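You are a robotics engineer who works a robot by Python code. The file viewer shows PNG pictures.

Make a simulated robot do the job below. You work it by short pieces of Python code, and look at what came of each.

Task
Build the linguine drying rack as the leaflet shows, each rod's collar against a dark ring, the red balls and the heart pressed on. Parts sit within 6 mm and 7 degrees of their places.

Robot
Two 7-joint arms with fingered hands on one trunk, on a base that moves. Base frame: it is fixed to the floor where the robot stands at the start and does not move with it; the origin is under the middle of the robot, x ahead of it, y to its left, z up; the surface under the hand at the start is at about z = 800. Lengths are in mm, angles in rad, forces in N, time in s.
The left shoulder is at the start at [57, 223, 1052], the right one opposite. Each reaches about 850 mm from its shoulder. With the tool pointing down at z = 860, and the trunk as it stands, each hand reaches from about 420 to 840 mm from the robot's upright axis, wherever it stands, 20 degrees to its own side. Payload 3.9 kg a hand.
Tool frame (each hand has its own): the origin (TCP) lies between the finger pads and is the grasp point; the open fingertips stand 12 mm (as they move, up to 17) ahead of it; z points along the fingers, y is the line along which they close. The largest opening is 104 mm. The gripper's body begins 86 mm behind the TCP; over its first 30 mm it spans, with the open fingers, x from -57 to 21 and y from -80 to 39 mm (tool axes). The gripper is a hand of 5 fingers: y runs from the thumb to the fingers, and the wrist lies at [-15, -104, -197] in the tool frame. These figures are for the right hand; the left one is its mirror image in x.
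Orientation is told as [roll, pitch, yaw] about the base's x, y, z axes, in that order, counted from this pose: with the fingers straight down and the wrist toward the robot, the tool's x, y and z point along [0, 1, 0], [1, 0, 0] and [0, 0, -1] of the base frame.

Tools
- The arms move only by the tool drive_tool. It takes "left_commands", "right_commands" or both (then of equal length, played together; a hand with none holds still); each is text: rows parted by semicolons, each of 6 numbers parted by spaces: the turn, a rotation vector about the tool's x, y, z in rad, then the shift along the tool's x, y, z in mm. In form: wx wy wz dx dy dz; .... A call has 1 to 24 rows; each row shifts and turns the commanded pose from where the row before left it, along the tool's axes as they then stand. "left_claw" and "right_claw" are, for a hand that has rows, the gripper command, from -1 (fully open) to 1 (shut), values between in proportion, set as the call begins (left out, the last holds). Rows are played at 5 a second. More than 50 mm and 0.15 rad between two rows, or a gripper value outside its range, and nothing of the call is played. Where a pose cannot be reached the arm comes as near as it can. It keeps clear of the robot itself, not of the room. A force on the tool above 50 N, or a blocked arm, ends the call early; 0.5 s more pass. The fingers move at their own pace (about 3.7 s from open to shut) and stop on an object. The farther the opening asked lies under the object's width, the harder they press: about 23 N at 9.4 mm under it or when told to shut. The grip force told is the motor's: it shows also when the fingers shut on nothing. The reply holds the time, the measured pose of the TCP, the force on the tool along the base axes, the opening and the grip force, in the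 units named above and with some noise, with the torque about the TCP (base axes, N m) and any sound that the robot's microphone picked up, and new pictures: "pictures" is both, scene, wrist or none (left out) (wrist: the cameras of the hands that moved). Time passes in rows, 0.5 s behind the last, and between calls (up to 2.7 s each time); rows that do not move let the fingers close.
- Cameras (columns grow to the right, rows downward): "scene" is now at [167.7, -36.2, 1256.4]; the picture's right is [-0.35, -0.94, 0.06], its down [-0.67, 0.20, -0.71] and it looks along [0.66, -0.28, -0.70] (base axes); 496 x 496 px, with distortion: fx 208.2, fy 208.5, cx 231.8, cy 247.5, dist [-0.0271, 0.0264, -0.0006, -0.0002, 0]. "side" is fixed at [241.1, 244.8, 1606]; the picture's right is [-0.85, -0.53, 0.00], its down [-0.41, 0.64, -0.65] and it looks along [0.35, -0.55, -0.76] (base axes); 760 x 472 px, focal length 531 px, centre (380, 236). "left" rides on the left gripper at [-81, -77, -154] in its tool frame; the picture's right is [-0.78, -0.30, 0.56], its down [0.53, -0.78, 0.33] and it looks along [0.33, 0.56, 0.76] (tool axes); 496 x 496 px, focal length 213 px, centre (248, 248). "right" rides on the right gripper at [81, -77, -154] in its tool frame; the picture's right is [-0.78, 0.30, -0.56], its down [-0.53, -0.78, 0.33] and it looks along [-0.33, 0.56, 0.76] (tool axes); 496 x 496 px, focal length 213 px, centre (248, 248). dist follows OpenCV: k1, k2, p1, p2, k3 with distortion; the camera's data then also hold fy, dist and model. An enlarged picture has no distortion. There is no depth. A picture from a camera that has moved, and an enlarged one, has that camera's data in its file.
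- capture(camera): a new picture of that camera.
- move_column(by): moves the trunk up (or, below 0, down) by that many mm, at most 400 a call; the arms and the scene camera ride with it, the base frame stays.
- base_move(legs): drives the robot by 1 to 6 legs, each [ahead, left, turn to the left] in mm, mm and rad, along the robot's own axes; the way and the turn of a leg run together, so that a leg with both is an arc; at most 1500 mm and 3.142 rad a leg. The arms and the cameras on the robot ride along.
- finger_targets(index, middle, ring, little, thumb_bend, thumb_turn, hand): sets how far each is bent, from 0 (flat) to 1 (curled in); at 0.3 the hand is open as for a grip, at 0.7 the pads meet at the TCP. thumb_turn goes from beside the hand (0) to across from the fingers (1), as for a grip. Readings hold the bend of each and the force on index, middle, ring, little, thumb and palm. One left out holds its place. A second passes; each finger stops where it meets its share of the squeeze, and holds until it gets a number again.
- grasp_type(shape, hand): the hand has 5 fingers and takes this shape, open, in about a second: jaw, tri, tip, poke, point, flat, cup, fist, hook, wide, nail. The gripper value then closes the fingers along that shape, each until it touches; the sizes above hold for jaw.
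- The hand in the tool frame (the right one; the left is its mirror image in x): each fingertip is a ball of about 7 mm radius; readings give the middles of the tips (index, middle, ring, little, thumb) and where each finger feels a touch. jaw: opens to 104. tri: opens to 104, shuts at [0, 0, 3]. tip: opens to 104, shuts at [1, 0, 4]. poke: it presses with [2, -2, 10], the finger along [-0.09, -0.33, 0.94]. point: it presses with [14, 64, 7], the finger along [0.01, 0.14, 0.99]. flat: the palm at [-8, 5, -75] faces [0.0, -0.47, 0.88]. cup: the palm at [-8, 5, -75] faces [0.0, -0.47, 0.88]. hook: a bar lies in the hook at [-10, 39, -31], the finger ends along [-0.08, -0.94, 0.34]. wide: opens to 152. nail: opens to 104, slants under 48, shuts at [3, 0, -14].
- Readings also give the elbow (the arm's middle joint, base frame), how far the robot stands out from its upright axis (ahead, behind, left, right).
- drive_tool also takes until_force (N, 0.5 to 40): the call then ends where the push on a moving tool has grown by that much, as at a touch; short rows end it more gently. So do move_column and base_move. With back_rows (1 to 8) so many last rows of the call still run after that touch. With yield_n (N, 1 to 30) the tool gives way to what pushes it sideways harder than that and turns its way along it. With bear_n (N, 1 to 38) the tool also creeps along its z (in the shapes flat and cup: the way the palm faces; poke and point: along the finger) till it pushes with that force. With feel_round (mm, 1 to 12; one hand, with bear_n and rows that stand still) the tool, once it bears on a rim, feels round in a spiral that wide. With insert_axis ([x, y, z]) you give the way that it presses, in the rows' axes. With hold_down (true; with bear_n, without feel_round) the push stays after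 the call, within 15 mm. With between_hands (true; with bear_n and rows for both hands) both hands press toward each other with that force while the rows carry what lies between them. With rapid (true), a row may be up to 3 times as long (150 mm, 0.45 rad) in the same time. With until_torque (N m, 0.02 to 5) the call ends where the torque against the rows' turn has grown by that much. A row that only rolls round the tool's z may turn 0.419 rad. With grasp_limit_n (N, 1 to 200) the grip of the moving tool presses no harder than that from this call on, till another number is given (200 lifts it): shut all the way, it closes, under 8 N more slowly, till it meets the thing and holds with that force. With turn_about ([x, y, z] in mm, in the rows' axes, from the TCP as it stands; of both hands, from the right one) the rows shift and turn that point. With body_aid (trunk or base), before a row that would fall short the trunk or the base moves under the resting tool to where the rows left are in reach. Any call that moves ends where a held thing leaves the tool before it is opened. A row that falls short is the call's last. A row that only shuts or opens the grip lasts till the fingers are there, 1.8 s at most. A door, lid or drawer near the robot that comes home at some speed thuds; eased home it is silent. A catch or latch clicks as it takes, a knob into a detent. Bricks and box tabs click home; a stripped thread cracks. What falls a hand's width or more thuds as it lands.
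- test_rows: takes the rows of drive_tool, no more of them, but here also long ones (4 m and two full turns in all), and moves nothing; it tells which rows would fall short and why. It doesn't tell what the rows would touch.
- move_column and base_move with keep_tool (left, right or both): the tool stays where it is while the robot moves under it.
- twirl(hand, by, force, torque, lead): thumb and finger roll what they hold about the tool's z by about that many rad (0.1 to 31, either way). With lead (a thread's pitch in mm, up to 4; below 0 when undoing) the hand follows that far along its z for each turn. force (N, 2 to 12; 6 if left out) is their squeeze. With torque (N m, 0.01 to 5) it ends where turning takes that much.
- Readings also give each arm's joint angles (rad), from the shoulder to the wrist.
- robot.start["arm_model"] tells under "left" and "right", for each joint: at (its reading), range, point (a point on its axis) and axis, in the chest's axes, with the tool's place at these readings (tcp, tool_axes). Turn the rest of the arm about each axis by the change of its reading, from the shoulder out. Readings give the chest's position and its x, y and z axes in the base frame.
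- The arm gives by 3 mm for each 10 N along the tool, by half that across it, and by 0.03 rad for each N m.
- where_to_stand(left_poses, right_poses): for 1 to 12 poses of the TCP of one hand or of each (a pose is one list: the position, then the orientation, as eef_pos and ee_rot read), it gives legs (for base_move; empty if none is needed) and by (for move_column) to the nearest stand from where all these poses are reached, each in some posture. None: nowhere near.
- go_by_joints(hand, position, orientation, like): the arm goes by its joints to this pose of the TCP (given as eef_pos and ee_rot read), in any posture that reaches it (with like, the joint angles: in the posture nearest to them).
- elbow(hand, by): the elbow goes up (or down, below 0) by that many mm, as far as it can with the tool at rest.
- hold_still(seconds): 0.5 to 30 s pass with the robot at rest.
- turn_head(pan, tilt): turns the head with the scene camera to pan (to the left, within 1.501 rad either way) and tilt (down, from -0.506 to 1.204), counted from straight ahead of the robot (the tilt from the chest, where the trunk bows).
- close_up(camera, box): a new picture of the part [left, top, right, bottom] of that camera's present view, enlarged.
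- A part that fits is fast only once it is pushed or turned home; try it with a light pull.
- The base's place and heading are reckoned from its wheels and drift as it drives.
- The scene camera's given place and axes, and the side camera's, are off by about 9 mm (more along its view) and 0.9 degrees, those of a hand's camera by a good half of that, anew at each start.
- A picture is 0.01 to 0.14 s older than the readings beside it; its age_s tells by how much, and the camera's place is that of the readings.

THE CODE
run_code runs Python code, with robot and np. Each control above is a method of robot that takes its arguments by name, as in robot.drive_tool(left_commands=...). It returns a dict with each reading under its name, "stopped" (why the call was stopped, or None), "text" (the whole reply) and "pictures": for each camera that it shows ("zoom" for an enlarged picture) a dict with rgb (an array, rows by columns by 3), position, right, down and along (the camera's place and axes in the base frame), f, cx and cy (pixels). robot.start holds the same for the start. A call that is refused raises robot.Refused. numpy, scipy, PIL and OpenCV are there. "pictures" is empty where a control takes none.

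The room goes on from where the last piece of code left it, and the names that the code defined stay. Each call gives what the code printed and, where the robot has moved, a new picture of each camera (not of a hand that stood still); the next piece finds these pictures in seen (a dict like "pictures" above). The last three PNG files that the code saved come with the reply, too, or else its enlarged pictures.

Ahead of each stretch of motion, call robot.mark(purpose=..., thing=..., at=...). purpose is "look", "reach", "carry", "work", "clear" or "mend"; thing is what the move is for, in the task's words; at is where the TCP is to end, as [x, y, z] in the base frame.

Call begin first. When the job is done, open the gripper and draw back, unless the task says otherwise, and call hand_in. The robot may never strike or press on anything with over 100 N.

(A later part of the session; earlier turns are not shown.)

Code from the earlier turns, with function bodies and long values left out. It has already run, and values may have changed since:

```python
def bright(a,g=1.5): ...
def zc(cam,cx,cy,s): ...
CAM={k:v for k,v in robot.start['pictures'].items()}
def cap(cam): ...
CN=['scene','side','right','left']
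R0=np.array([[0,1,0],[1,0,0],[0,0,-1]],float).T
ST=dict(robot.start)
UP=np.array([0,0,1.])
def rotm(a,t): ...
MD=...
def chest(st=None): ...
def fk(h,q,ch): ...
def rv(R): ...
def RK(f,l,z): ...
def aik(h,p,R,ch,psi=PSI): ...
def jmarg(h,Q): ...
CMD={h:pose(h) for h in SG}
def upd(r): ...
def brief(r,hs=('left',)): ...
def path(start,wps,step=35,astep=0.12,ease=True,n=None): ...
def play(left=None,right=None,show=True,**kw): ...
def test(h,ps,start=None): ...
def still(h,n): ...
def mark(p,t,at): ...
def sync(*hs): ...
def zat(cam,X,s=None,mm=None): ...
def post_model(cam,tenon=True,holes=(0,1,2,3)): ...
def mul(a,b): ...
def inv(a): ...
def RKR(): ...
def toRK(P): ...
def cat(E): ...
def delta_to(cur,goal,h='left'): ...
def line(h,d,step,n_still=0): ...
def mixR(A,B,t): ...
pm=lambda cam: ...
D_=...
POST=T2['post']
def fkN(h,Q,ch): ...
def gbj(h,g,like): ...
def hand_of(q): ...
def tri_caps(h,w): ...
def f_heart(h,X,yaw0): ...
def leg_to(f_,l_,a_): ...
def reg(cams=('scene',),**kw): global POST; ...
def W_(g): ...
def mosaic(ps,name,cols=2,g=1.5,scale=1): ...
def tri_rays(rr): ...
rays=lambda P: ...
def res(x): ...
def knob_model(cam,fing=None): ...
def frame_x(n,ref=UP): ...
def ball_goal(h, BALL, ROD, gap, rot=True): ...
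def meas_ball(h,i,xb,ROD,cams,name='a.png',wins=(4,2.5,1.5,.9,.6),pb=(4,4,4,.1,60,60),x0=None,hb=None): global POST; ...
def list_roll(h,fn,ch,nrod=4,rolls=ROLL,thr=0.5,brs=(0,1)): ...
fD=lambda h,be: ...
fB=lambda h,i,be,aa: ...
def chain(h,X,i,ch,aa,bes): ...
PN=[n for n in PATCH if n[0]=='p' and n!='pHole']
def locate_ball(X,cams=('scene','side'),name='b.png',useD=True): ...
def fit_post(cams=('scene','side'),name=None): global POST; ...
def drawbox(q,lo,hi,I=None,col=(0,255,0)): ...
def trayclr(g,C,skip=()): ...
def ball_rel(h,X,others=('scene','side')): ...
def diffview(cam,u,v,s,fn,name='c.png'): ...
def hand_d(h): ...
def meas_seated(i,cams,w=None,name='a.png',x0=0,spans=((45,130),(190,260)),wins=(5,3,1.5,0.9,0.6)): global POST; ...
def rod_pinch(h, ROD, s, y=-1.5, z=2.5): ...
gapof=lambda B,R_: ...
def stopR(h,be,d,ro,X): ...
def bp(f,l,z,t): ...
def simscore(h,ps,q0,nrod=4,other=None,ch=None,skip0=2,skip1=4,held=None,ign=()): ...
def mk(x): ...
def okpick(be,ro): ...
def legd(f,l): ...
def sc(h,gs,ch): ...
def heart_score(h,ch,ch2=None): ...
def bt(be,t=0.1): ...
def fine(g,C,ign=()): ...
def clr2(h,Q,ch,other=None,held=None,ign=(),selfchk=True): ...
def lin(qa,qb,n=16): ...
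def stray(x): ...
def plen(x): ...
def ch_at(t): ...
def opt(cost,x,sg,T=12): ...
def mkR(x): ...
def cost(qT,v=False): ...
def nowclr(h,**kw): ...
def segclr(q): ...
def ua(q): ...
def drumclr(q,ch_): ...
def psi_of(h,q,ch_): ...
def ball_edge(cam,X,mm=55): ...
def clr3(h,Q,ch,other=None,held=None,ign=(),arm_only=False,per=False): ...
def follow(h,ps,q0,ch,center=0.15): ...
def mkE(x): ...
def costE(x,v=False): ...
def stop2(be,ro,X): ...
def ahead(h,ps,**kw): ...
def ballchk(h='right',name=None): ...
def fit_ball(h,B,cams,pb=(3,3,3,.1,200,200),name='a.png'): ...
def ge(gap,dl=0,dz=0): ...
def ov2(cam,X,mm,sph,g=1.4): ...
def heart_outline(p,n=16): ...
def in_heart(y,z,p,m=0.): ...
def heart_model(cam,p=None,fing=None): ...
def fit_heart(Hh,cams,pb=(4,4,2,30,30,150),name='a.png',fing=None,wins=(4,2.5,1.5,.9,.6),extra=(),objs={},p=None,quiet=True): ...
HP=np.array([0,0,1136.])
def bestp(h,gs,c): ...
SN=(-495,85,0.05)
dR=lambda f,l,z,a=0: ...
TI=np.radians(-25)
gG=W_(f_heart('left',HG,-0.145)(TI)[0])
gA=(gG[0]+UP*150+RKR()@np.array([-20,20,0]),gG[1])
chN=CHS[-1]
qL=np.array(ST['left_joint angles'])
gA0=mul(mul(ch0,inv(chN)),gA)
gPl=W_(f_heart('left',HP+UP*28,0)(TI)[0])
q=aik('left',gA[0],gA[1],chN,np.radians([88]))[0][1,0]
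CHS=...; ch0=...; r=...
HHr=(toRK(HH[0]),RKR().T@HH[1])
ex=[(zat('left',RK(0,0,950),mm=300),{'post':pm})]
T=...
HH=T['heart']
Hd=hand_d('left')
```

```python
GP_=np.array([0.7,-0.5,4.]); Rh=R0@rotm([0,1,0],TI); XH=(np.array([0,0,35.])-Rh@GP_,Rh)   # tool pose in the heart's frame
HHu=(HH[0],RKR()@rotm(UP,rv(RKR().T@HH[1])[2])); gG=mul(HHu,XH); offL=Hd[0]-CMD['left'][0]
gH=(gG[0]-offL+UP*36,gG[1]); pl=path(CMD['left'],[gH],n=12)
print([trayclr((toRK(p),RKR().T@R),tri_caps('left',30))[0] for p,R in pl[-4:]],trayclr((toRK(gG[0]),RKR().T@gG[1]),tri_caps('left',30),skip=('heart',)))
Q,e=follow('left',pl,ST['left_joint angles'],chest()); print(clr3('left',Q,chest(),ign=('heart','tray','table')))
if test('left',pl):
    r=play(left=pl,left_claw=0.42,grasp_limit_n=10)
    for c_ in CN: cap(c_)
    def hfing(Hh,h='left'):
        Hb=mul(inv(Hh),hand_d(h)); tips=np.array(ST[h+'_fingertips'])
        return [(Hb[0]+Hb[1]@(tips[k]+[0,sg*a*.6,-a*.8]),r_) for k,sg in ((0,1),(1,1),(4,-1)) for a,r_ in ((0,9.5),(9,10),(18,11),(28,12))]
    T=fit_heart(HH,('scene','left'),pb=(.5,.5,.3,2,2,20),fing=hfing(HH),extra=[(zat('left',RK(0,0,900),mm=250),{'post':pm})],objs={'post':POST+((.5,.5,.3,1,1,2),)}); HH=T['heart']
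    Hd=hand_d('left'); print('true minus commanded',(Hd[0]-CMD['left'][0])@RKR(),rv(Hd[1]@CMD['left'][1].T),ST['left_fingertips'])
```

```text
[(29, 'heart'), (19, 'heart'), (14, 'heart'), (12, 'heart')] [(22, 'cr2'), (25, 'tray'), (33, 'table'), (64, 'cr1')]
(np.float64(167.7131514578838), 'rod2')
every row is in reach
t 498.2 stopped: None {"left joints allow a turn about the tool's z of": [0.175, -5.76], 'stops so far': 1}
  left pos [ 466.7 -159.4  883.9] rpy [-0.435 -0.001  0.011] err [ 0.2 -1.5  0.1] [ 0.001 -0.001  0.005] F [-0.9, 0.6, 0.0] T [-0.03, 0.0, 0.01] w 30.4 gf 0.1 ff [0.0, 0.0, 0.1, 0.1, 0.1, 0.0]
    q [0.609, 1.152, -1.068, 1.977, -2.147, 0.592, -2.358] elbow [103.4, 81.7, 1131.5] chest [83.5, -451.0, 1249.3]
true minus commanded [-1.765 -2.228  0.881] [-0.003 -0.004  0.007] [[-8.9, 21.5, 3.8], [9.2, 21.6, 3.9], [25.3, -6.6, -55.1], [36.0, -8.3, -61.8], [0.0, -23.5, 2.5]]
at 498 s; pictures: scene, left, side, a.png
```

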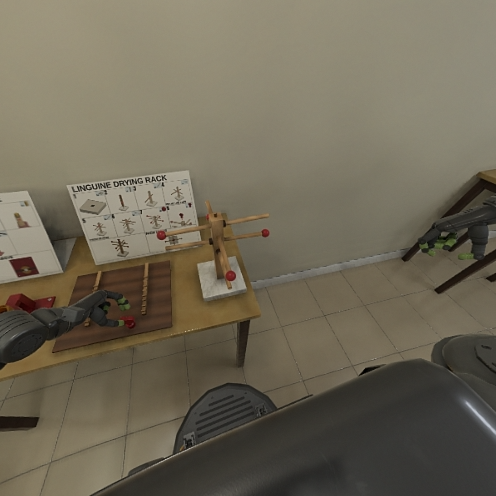

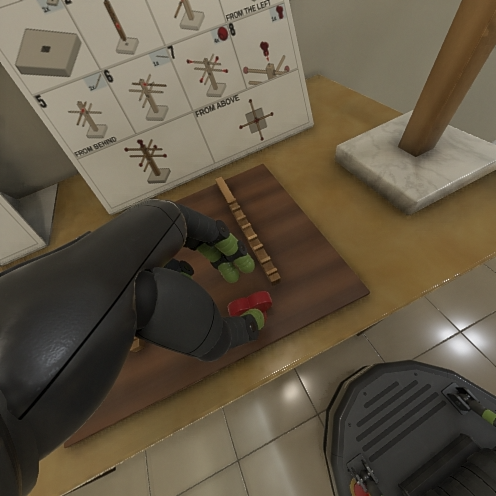

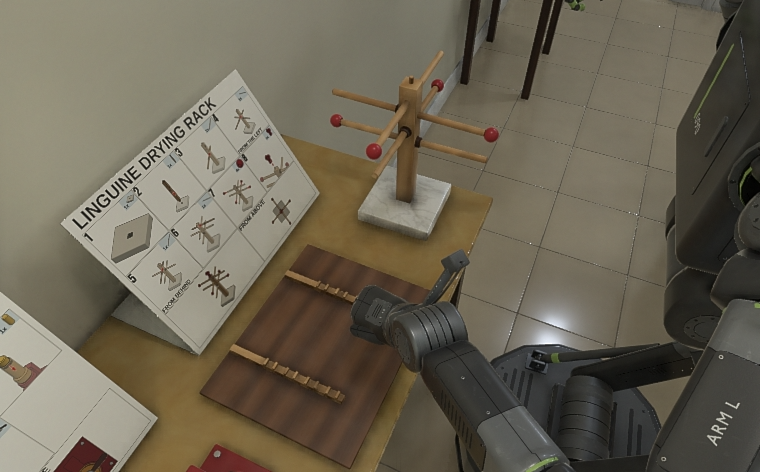

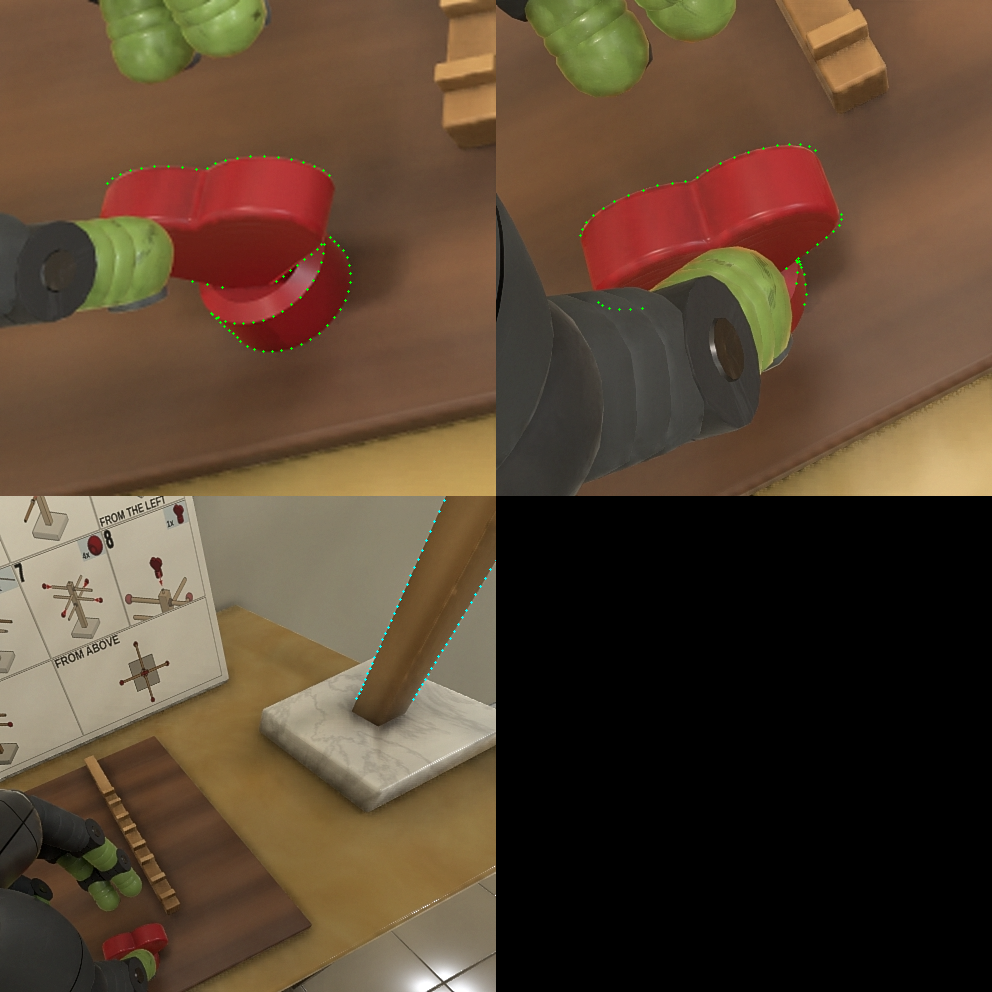

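```python
GP_=np.array([0.2,-0.9,4.]); XH=(np.array([0,0,35.])-Rh@GP_,Rh); HHu=(HH[0],RKR()@rotm(UP,rv(RKR().T@HH[1])[2])); gG=mul(HHu,XH)
offL=Hd[0]-CMD['left'][0]; g=(gG[0]-offL,rotm(UP,-0.004)@gG[1])
r=play(left=path(CMD['left'],[g],step=10),left_claw=0.58)
for c_ in CN: cap(c_)
Hd=hand_d('left'); tips=np.array(ST['left_fingertips']); print(((Hd[0]+tips[[0,1,4]]@Hd[1].T-HH[0])@HH[1]).round(1))
T=fit_heart(HH,('scene','left'),pb=(.5,.5,.3,2,2,20),fing=hfing(HH),extra=[(zat('left',RK(0,0,880),mm=250),{'post':pm})],objs={'post':POST+((.5,.5,.3,1,1,2),)},wins=(2.5,1.5,.9,.6))
Hd=hand_d('left'); print(((Hd[0]+tips[[0,1,4]]@Hd[1].T-T['heart'][0])@T['heart'][1]).round(1))
mosaic([ov2(c_,HH[0]+UP*30,80,[(Hd[0]+Hd[1]@tips[k],7) for k in (0,1,4)]) for c_ in ('scene','left','right')],'b.png',cols=3,g=1)
```

```text
t 499.7 stopped: None {"left joints allow a turn about the tool's z of": [0.0, -5.934], 'stops so far': 1}
  left pos [ 466.9 -155.5  846.4] rpy [-0.435  0.003  0.01 ] err [-1.2  0.5  0.1] [0.001 0.003 0.   ] F [-0.1, 0.7, 0.0] T [-0.01, 0.02, 0.03] w 20.9 gf 0.0 ff [0.1, 0.0, 0.0, 0.1, 0.0, 0.0]
    q [0.565, 1.105, -1.096, 1.885, -2.173, 0.518, -2.4] elbow [107.5, 72.9, 1116.3] chest [83.5, -451.0, 1249.3]
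[[ 19.6  -8.3  39.4]
 [ 20.1   8.7  31.2]
 [-17.1   0.6  36.4]]
[[ 17.7  -7.2  40.1]
 [ 18.3   9.8  31.9]
 [-18.9   1.9  37. ]]
at 500 s; pictures: scene, left, side, a.png, b.png
```

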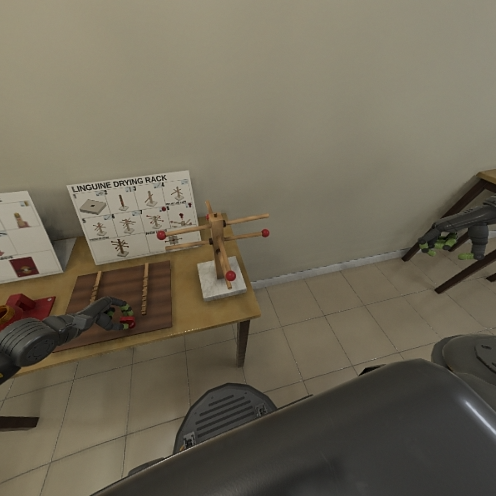

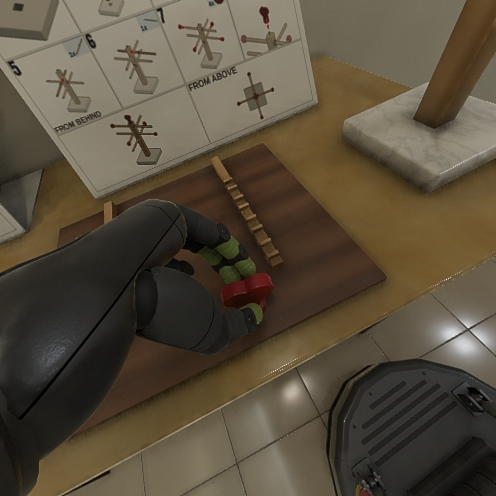

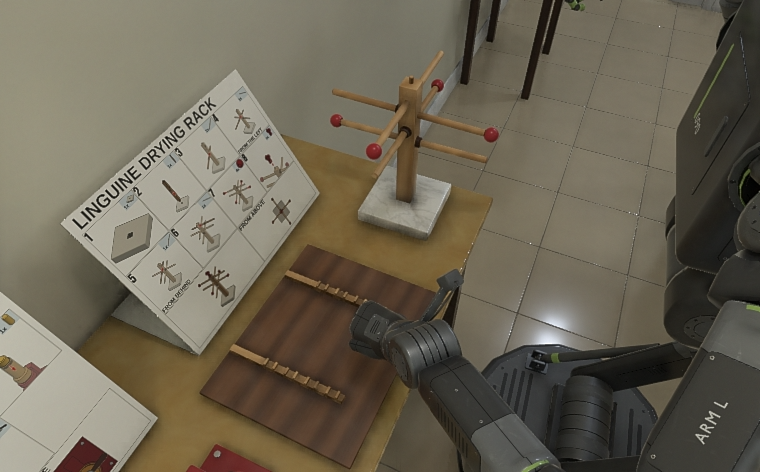

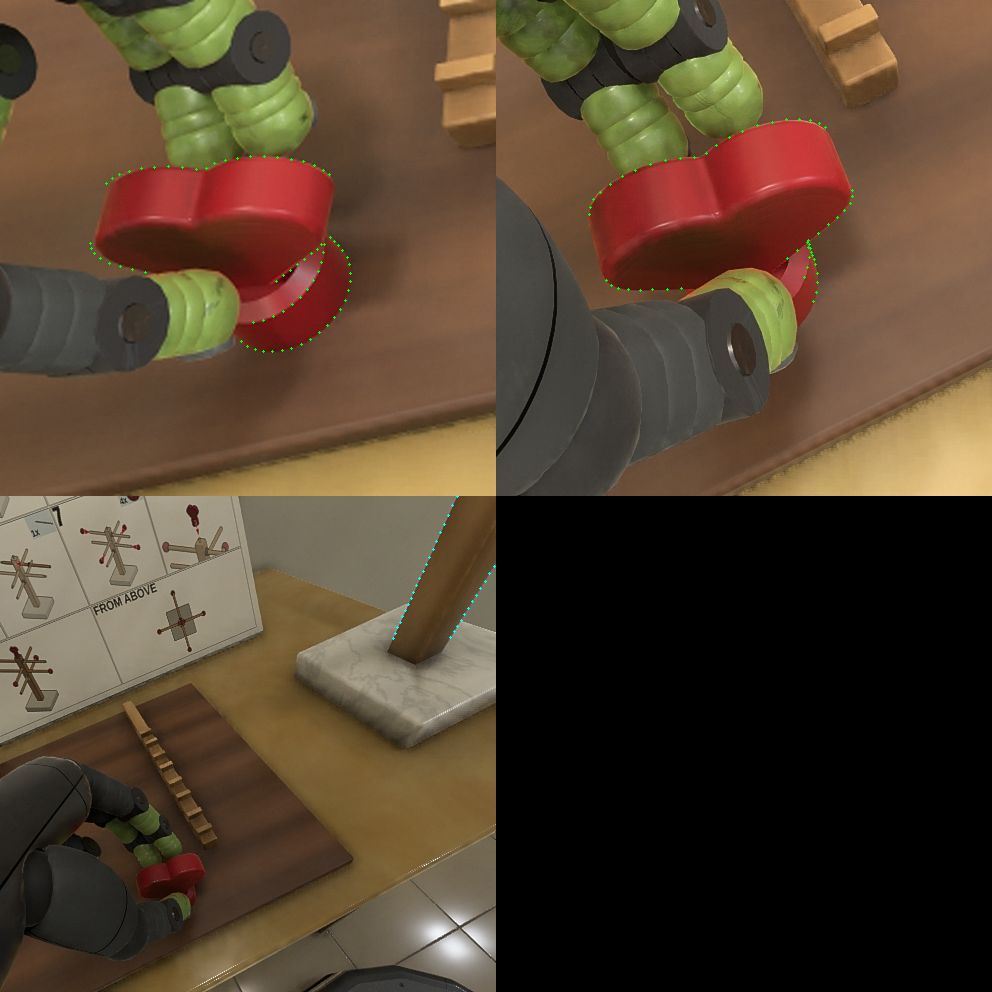

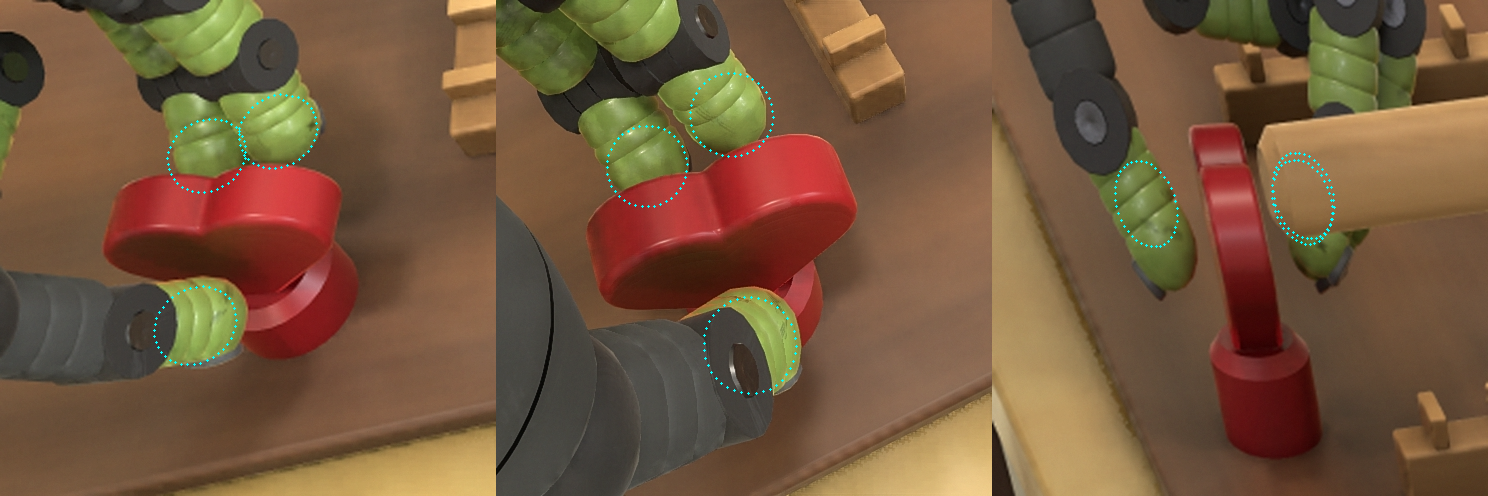

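```python
def top_goal(dz): return POST[0]+POST[1][:,2]*(270+dz),POST[1]
c0=CMD['left']; gPl=mul(top_goal(24),XH); print(toRK(gPl[0]),rv(RKR().T@POST[1]))
def carry(c0,gPl): return path(c0,[(RK(-102,310,950),c0[1]),(RK(-95,265,1095),mixR(c0[1],gPl[1],0.5)),(RK(-45,110,1185),gPl[1]),(gPl[0]+UP*14+RKR()@np.array([-3,8,0]),gPl[1]),gPl],step=32)
pl=carry(c0,gPl); Q,e=follow('left',pl,ST['left_joint angles'],chest())
HELD=np.array([np.r_[(np.array(X)-XH[0])@XH[1],r_] for X,r_ in (((0,0,7.),14),((0,9,40.),13),((0,-9,40.),13))])
print(clr3('left',Q,chest(),held=HELD,per=True))
if test('left',pl):
    r=play(left=still('left',6),left_claw=1,grasp_limit_n=10)
    mark('carry','heart',mul(top_goal(0),XH)[0])
    r=play(left=line('left',UP*20,7))
    for c_ in CN: cap(c_)
    H2=(HH[0]+UP*20,HH[1]); T=fit_heart(H2,('scene','left'),pb=(3,3,3,60,60,60),fing=hfing(H2),extra=[(zat('left',RK(0,0,880),mm=250),{'post':pm})],objs={'post':POST+((.5,.5,.3,1,1,2),)}); H2=T['heart']
    print(toRK(H2[0]),rv(RKR().T@H2[1])); mosaic([bright(zat('right',H2[0]+UP*20,mm=90)['rgb'],1.4)],'b.png',cols=1,g=1)
```

```text
[   1.481    1.89  1162.256] [-0.002  0.003  0.004]
[(-21, 'heart', 33), (-17, 'heart', 33), (13, 'heart', 33), (44, 'heart', 33), (75, 'heart', 33), (105, 'heart', 33), (127, 'rod4', 20), (120, 'rod4', 20), (113, 'rod4', 15), (100, 'rod4', 33), (86, 'rod4', 33), (77, 'rod4', 33), (74, 'rod4', 33), (75, 'rod4', 33), (72, 'rod4', 33), (61, 'post', 33), (37, 'post', 33), (22, 'post', 33), (14, 'post', 33), (5, 'post', 33)]
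every row is in reach
t 502.0 stopped: None {'left_mean force': [-0.13, -0.12, 0.16], 'left_touch': [[-9.2, 7.0, 4.4], [9.5, 5.3, 3.7], None, None, [0.2, -5.9, 2.9]], 'right_mean force': [0.04, -0.09, -0.02], "left joints allow a turn about the tool's z of": [0.0, -5.934], 'stops so far': 1}
  left pos [ 467.  -155.5  846.5] rpy [-0.435  0.001  0.01 ] err [-1.1  0.5  0.2] [0.001 0.001 0.   ] F [0.0, 0.0, -0.3] T [0.01, 0.01, -0.01] w 7.8 gf 9.9 ff [4.7, 5.1, 0.1, 0.1, 9.8, 0.1]
    q [0.565, 1.105, -1.096, 1.887, -2.173, 0.518, -2.398] elbow [107.5, 72.9, 1116.3] chest [83.5, -451.0, 1249.3]
t 503.0 stopped: None {'left_touch': [[-8.8, 7.2, 3.6], [8.3, 4.9, 3.7], None, None, [-0.5, -6.2, 2.8]], "left joints allow a turn about the tool's z of": [0.175, -5.934], 'stops so far': 1}
  left pos [ 468.4 -155.6  864.7] rpy [-0.435  0.003  0.012] err [ 0.3  0.4 -1.6] [0.001 0.003 0.002] F [0.8, 0.3, 0.0] T [0.02, 0.0, -0.01] w 7.8 gf 10.2 ff [4.6, 5.2, 0.0, 0.0, 9.8, 0.0]
    q [0.586, 1.131, -1.08, 1.93, -2.155, 0.555, -2.382] elbow [108.2, 78.0, 1124.8] chest [83.5, -451.0, 1249.3]
[-96.805 308.611 826.133] [-0.018  0.042 -0.085]
at 503 s; pictures: scene, left, side, a.png, b.png
```

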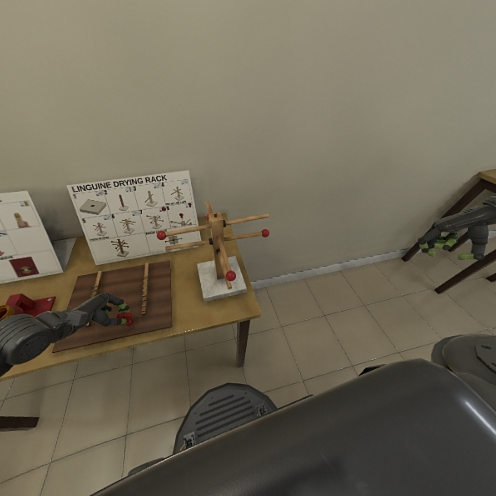

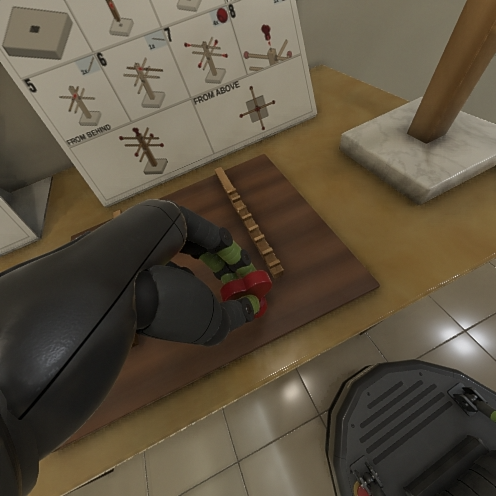

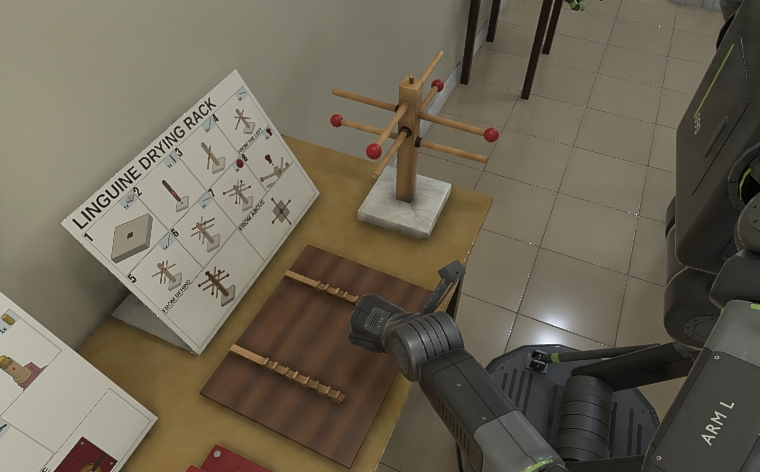

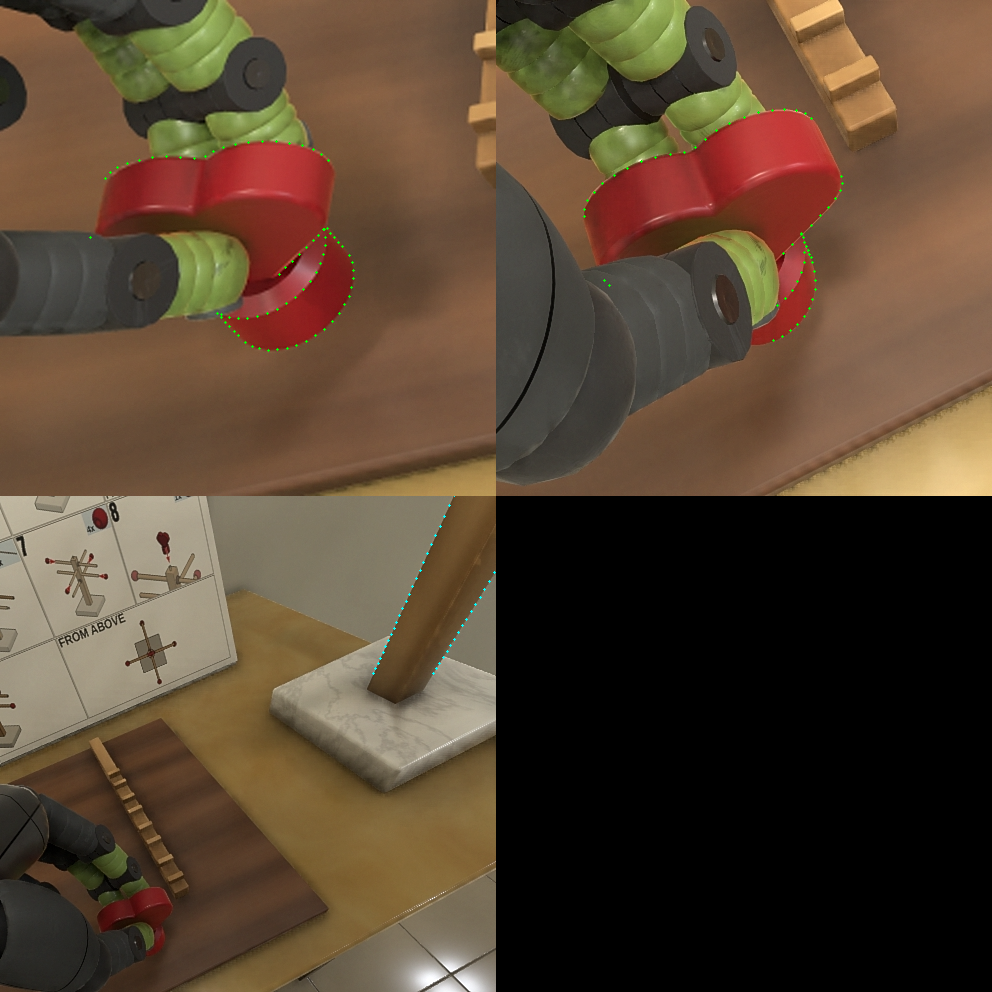

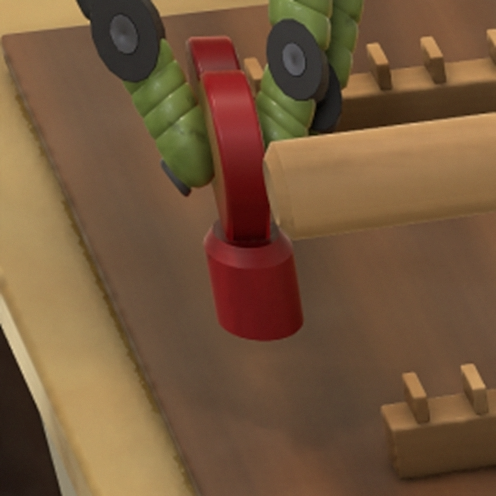

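```python
c0=CMD['left']; XH2=mul(inv(H2),c0); xh=mul(inv(hand_of(CAM['left'])),H2)
gPl=mul(top_goal(24),XH2); pl=carry(c0,gPl); Q,e=follow('left',pl,ST['left_joint angles'],chest()); print(clr3('left',Q,chest(),arm_only=True),clr3('left',Q[4:],chest()))
def meas_heart(xh,cams,pb=(4,4,4,40,40,50),wins=(5,3,1.5,.9,.6)):
    global POST
    for c_ in CN: cap(c_)
    H=hand_of(CAM['left']); Hh=mul(H,xh)
    ex=[(zat(c_,RK(0,0,1075),mm=170),{'post':pm2}) for c_ in cams]
    T=fit_heart(Hh,cams,pb=pb,fing=hfing(Hh),extra=ex,objs={'post':POST+((1,1,.5,2,2,5),)},wins=wins); POST=T['post']; Hh=T['heart']
    rel=mul(inv(top_goal(0)),Hh); print('heart on post: offset',rel[0].round(2),'rot',rv(rel[1]).round(3),'| post top',toRK(top_goal(0)[0]).round(1),rv(RKR().T@POST[1]).round(3))
    return Hh,mul(inv(H),Hh)
PEGVIS=True
def pm2(cam):
    E=[post_model(cam,False)]
    if PEGVIS:
        ez=np.array([0,0,1.]); c=cam[:2]; al=np.arctan2(c[1],c[0]); z=np.linspace(271.5,278,6)
        for s in (1,-1): E.append((np.c_[np.full(6,4*np.cos(al+s*np.pi/2)),np.full(6,4*np.sin(al+s*np.pi/2)),z],np.tile(ez,(6,1))))
    return cat(E)
if test('left',pl):
    r=play(left=pl)
    for c_ in CN: cap(c_)
    mosaic([bright(zat(c_,RK(0,0,1130),mm=130)['rgb'],1.4) for c_ in ('scene','side','left')],'b.png',cols=3,g=1)
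```

```text
(np.float64(131.9560553639946), 'self') (np.float64(35.632705677778176), 'post')
every row is in reach
t 507.8 stopped: None {'left_touch': [[-8.6, 7.4, 4.0], [9.0, 5.6, 4.8], None, None, [0.1, -6.1, 2.7]], "left joints allow a turn about the tool's z of": [0.873, -2.094], 'stops so far': 1}
  left pos [ 610.6 -445.  1163.8] rpy [-0.413 -0.034  0.098] err [-0.5  1.   0. ] [0.002 0.004 0.   ] F [0.1, 0.0, -0.6] T [0.0, -0.02, -0.03] w 7.8 gf 10.1 ff [4.6, 5.1, 0.0, 0.0, 9.6, 0.0]
    q [1.45, 0.218, -1.147, 1.705, -2.215, 1.426, -1.756] elbow [380.1, -103.4, 1219.1] chest [86.2, -452.6, 1250.0]
at 508 s; pictures: scene, left, side, b.png
```

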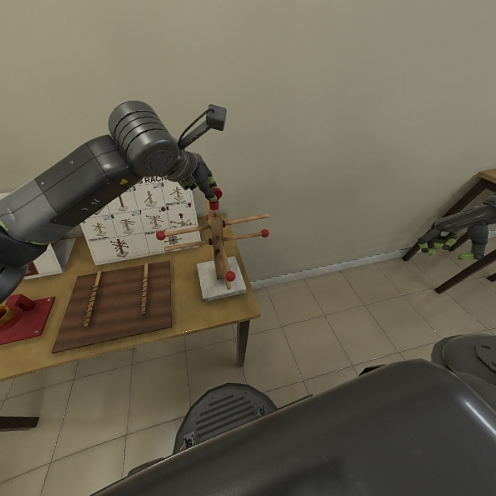

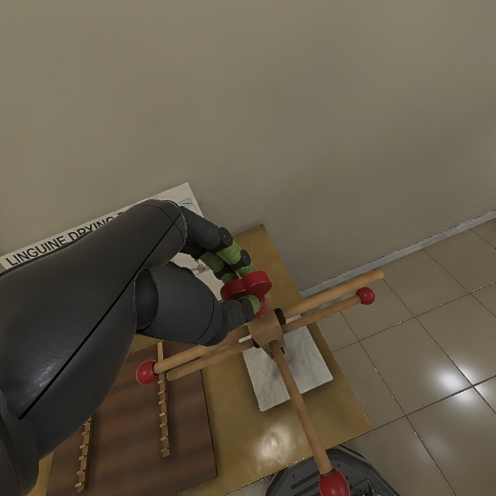

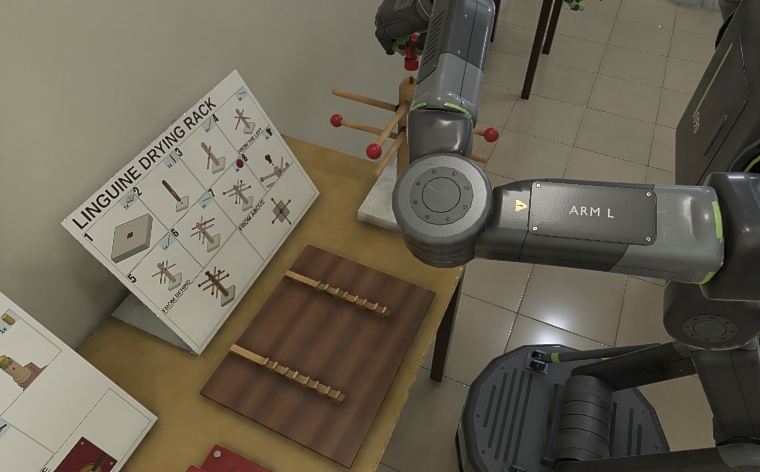

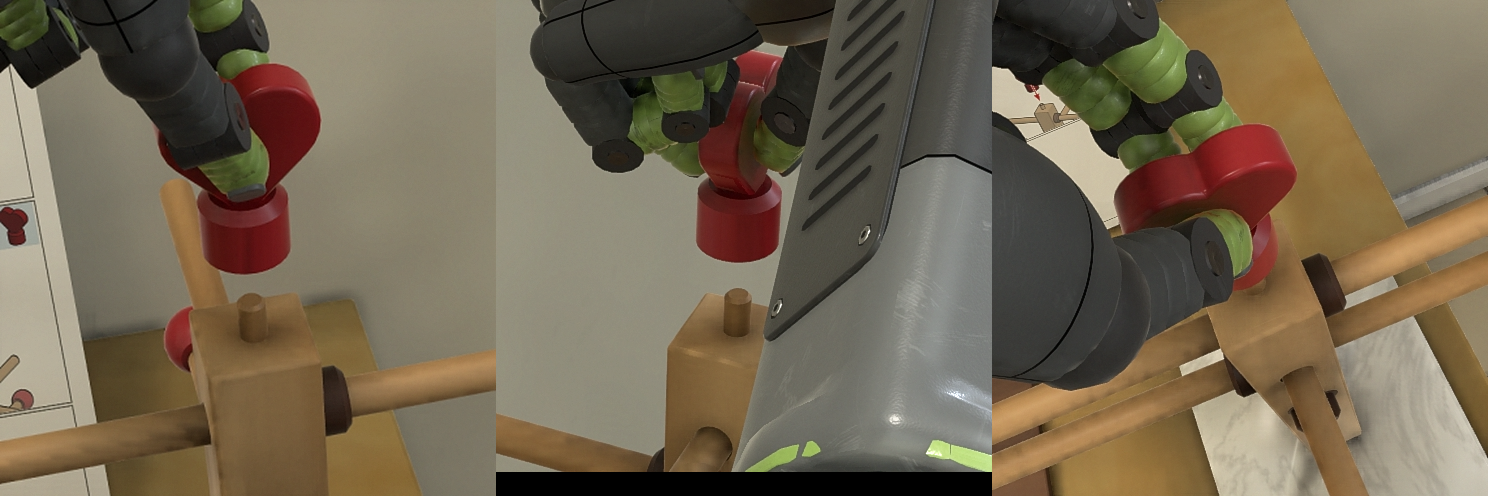

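```python
def unocc(model,obj):
    # drop model points hidden by the left forearm
    x,R,P,A=fk('left',ST['left_joint angles'],chest()); S=P[3]+np.linspace(0,1,14)[:,None]*(P[5]-P[3]); S=(S-obj[0])@obj[1]
    def m(cam):
        Pp,T=model(cam); v=cam-Pp; v/=np.linalg.norm(v,axis=1)[:,None]; k=np.linalg.norm(np.cross(S[None]-Pp[:,None],v[:,None]),axis=2).min(1)>OCC; return Pp[k],T[k]
    return m
OCC=38
def meas_heart(xh,cams=('scene','side','left'),pb=(4,4,4,30,30,30),wins=(5,3,1.5,.9,.6)):
    global POST
    for c_ in CN: cap(c_)
    H=hand_of(CAM['left']); Hh=mul(H,xh)
    ex=[(zat(c_,RK(0,0,1075),mm=150),{'post':pm if c_=='left' else unocc(pm2,POST)}) for c_ in cams]
    T=fit_heart(Hh,cams,pb=pb,fing=hfing(Hh),extra=ex,objs={'post':POST+((1,1,.5,2,2,5),)},wins=wins); POST=T['post']; Hh=T['heart']
    rel=mul(inv(top_goal(0)),Hh); print('heart on post: offset',rel[0].round(2),'rot',rv(rel[1]).round(3),'| post top',toRK(top_goal(0)[0]).round(1),rv(RKR().T@POST[1]).round(3))
    return Hh,mul(inv(H),Hh)
H3,xh=meas_heart(xh)
```

```text
heart on post: offset [ 1.24 -0.33 29.36] rot [-0.004 -0.012  0.006] | post top [   0.5    0.3 1099.6] [-0.001  0.003  0.002]
at 508 s; pictures: a.png
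```

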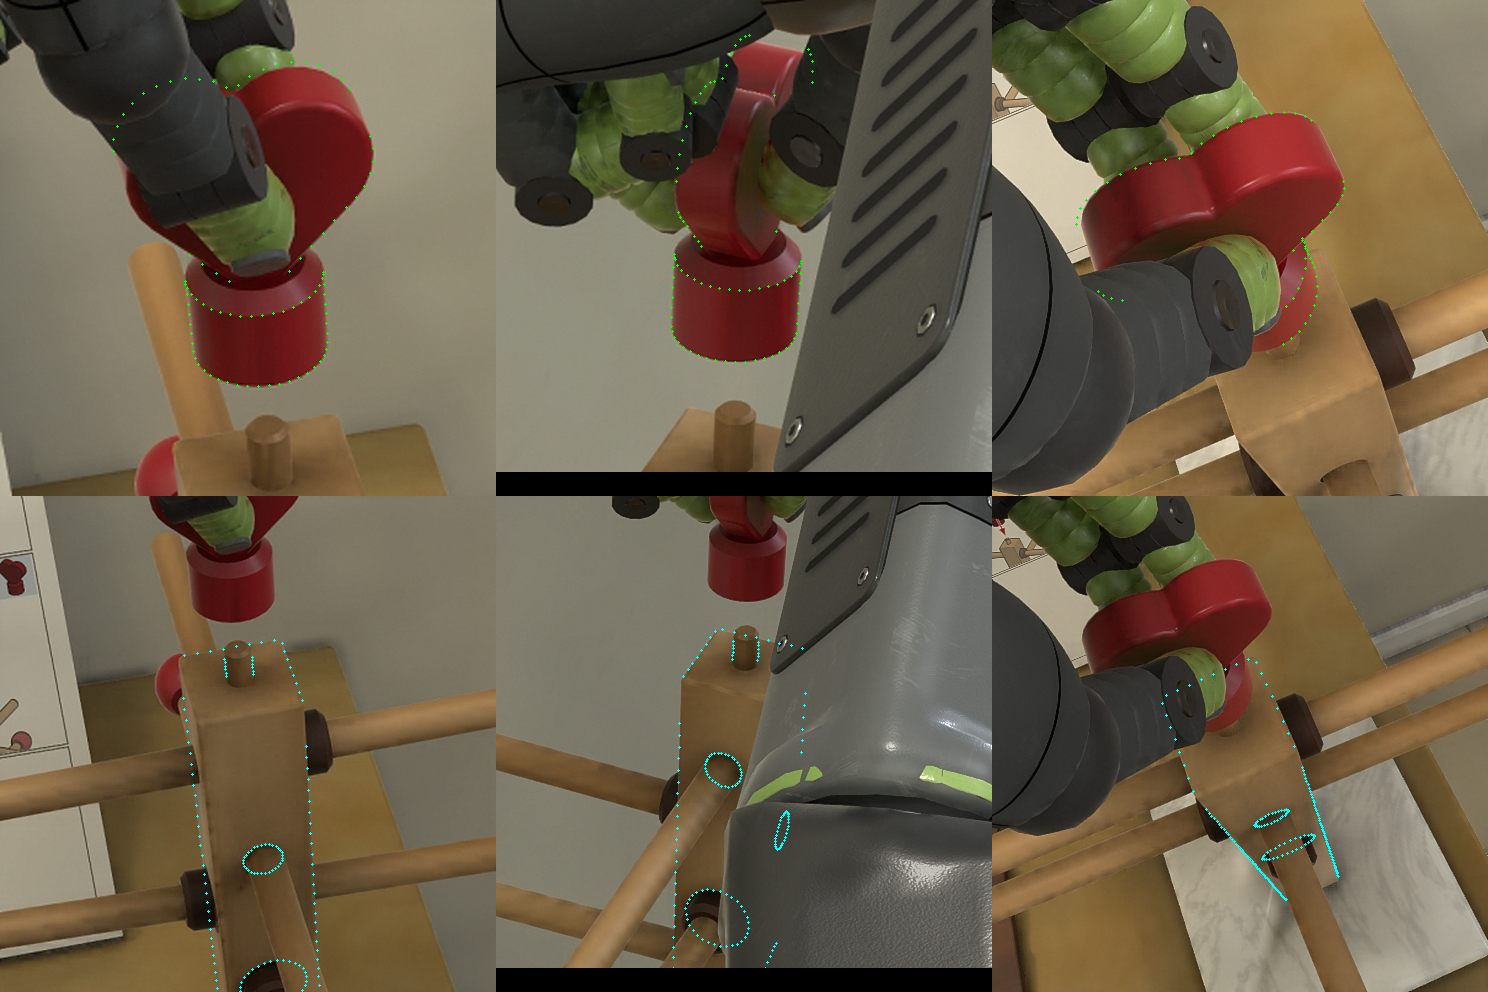

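```python
g=delta_to(H3,top_goal(15),'left')
r=play(left=path(CMD['left'],[g],step=4,astep=0.02)+[g])
OCC=44; H3,xh=meas_heart(xh,pb=(3,3,3,15,15,15),wins=(3,1.5,.9,.6))
```

```text
t 509.4 stopped: None {'left_touch': [[-8.3, 6.7, 4.1], [9.0, 6.2, 4.7], None, None, [-0.1, -6.3, 2.4]], "left joints allow a turn about the tool's z of": [0.873, -2.094], 'stops so far': 1}
  left pos [ 608.8 -444.8 1149.2] rpy [-0.413 -0.026  0.096] err [-1.4  1.1 -0.3] [-0.001 -0.001  0.004] F [0.0, 0.5, -0.4] T [0.0, -0.01, 0.03] w 7.8 gf 9.8 ff [4.6, 5.1, 0.0, 0.1, 9.6, 0.0]
    q [1.417, 0.222, -1.15, 1.719, -2.238, 1.422, -1.754] elbow [379.6, -104.4, 1205.2] chest [86.7, -453.8, 1247.9]
heart on post: offset [-1.38 -0.26 14.22] rot [-0.005 -0.005  0.008] | post top [   0.6    0.2 1099.5] [-0.     0.004  0.002]
at 509 s; pictures: scene, left, side, a.png
```

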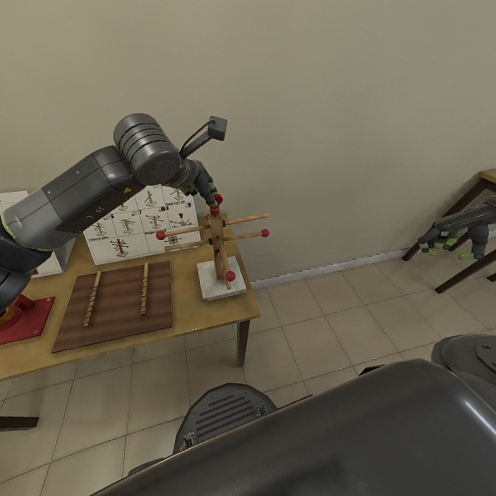

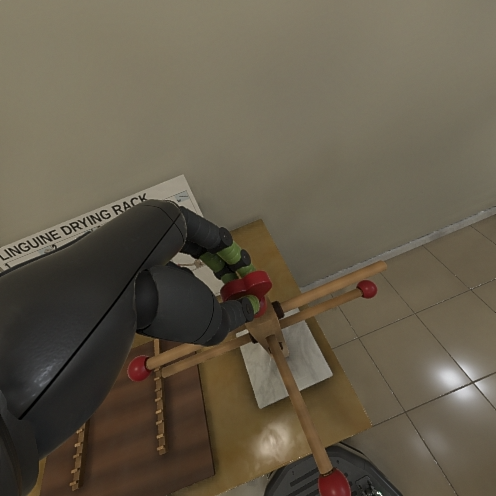

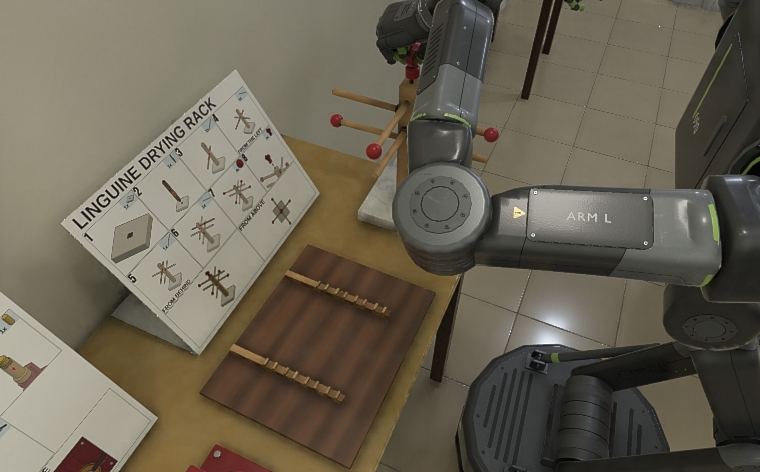

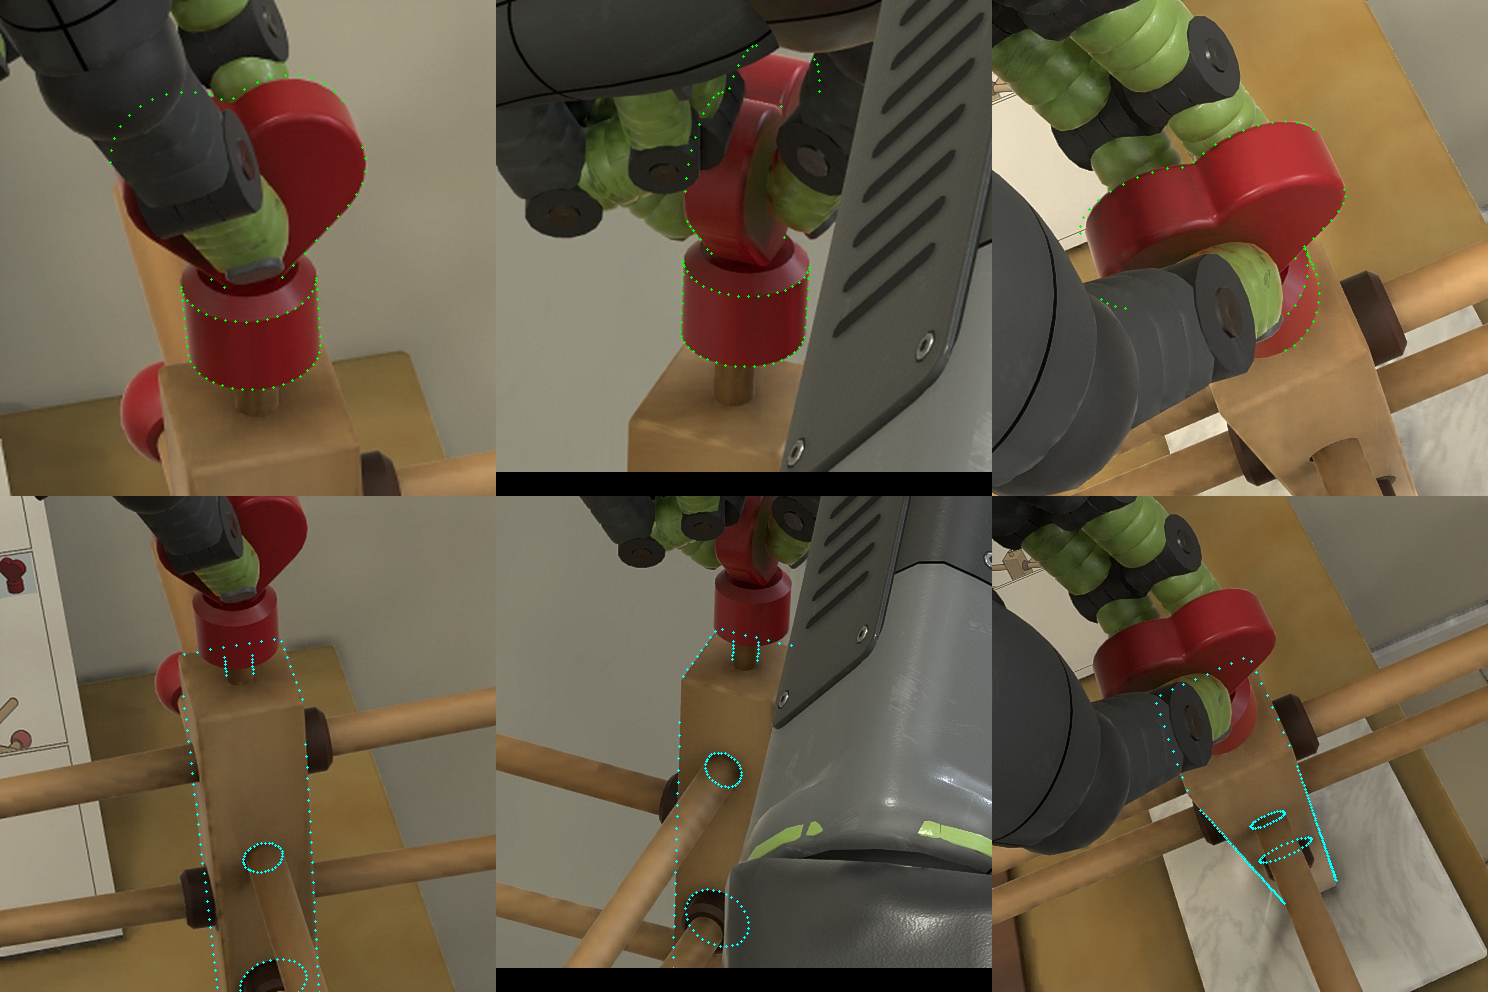

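```python
c0=CMD['left']; g1=(c0[0]+RKR()@np.array([1.7,0.25,-0.7]),c0[1]); g2=(g1[0]-POST[1][:,2]*8,c0[1])
mark('work','heart',g2[0]-UP*6)
r=play(left=[g1,g1]+path(g1,[g2],step=1.4,ease=False),until_force=2.5)
PEGVIS=False; H3,xh=meas_heart(xh,pb=(3,3,3,15,15,15),wins=(3,1.5,.9,.6))
```

```text
t 511.3 stopped: None {'left_touch': [[-8.6, 7.2, 3.4], [9.2, 4.9, 4.8], None, None, [-0.6, -5.7, 3.0]], "left joints allow a turn about the tool's z of": [0.873, -2.094], 'stops so far': 1}
  left pos [ 611.1 -445.5 1142.2] rpy [-0.413 -0.026  0.096] err [-0.7 -0.1  1.4] [-0.001 -0.001  0.004] F [-0.6, -0.5, -0.2] T [-0.01, 0.02, 0.02] w 7.8 gf 9.9 ff [4.7, 4.9, 0.1, 0.1, 10.0, 0.0]
    q [1.405, 0.222, -1.161, 1.712, -2.248, 1.408, -1.756] elbow [378.4, -102.5, 1201.3] chest [86.7, -453.8, 1247.9]
heart on post: offset [ 0.57 -0.24  6.51] rot [0.008 0.005 0.013] | post top [   0.5    0.2 1099.5] [-0.     0.004  0.001]
at 511 s; pictures: scene, left, side, a.png
```

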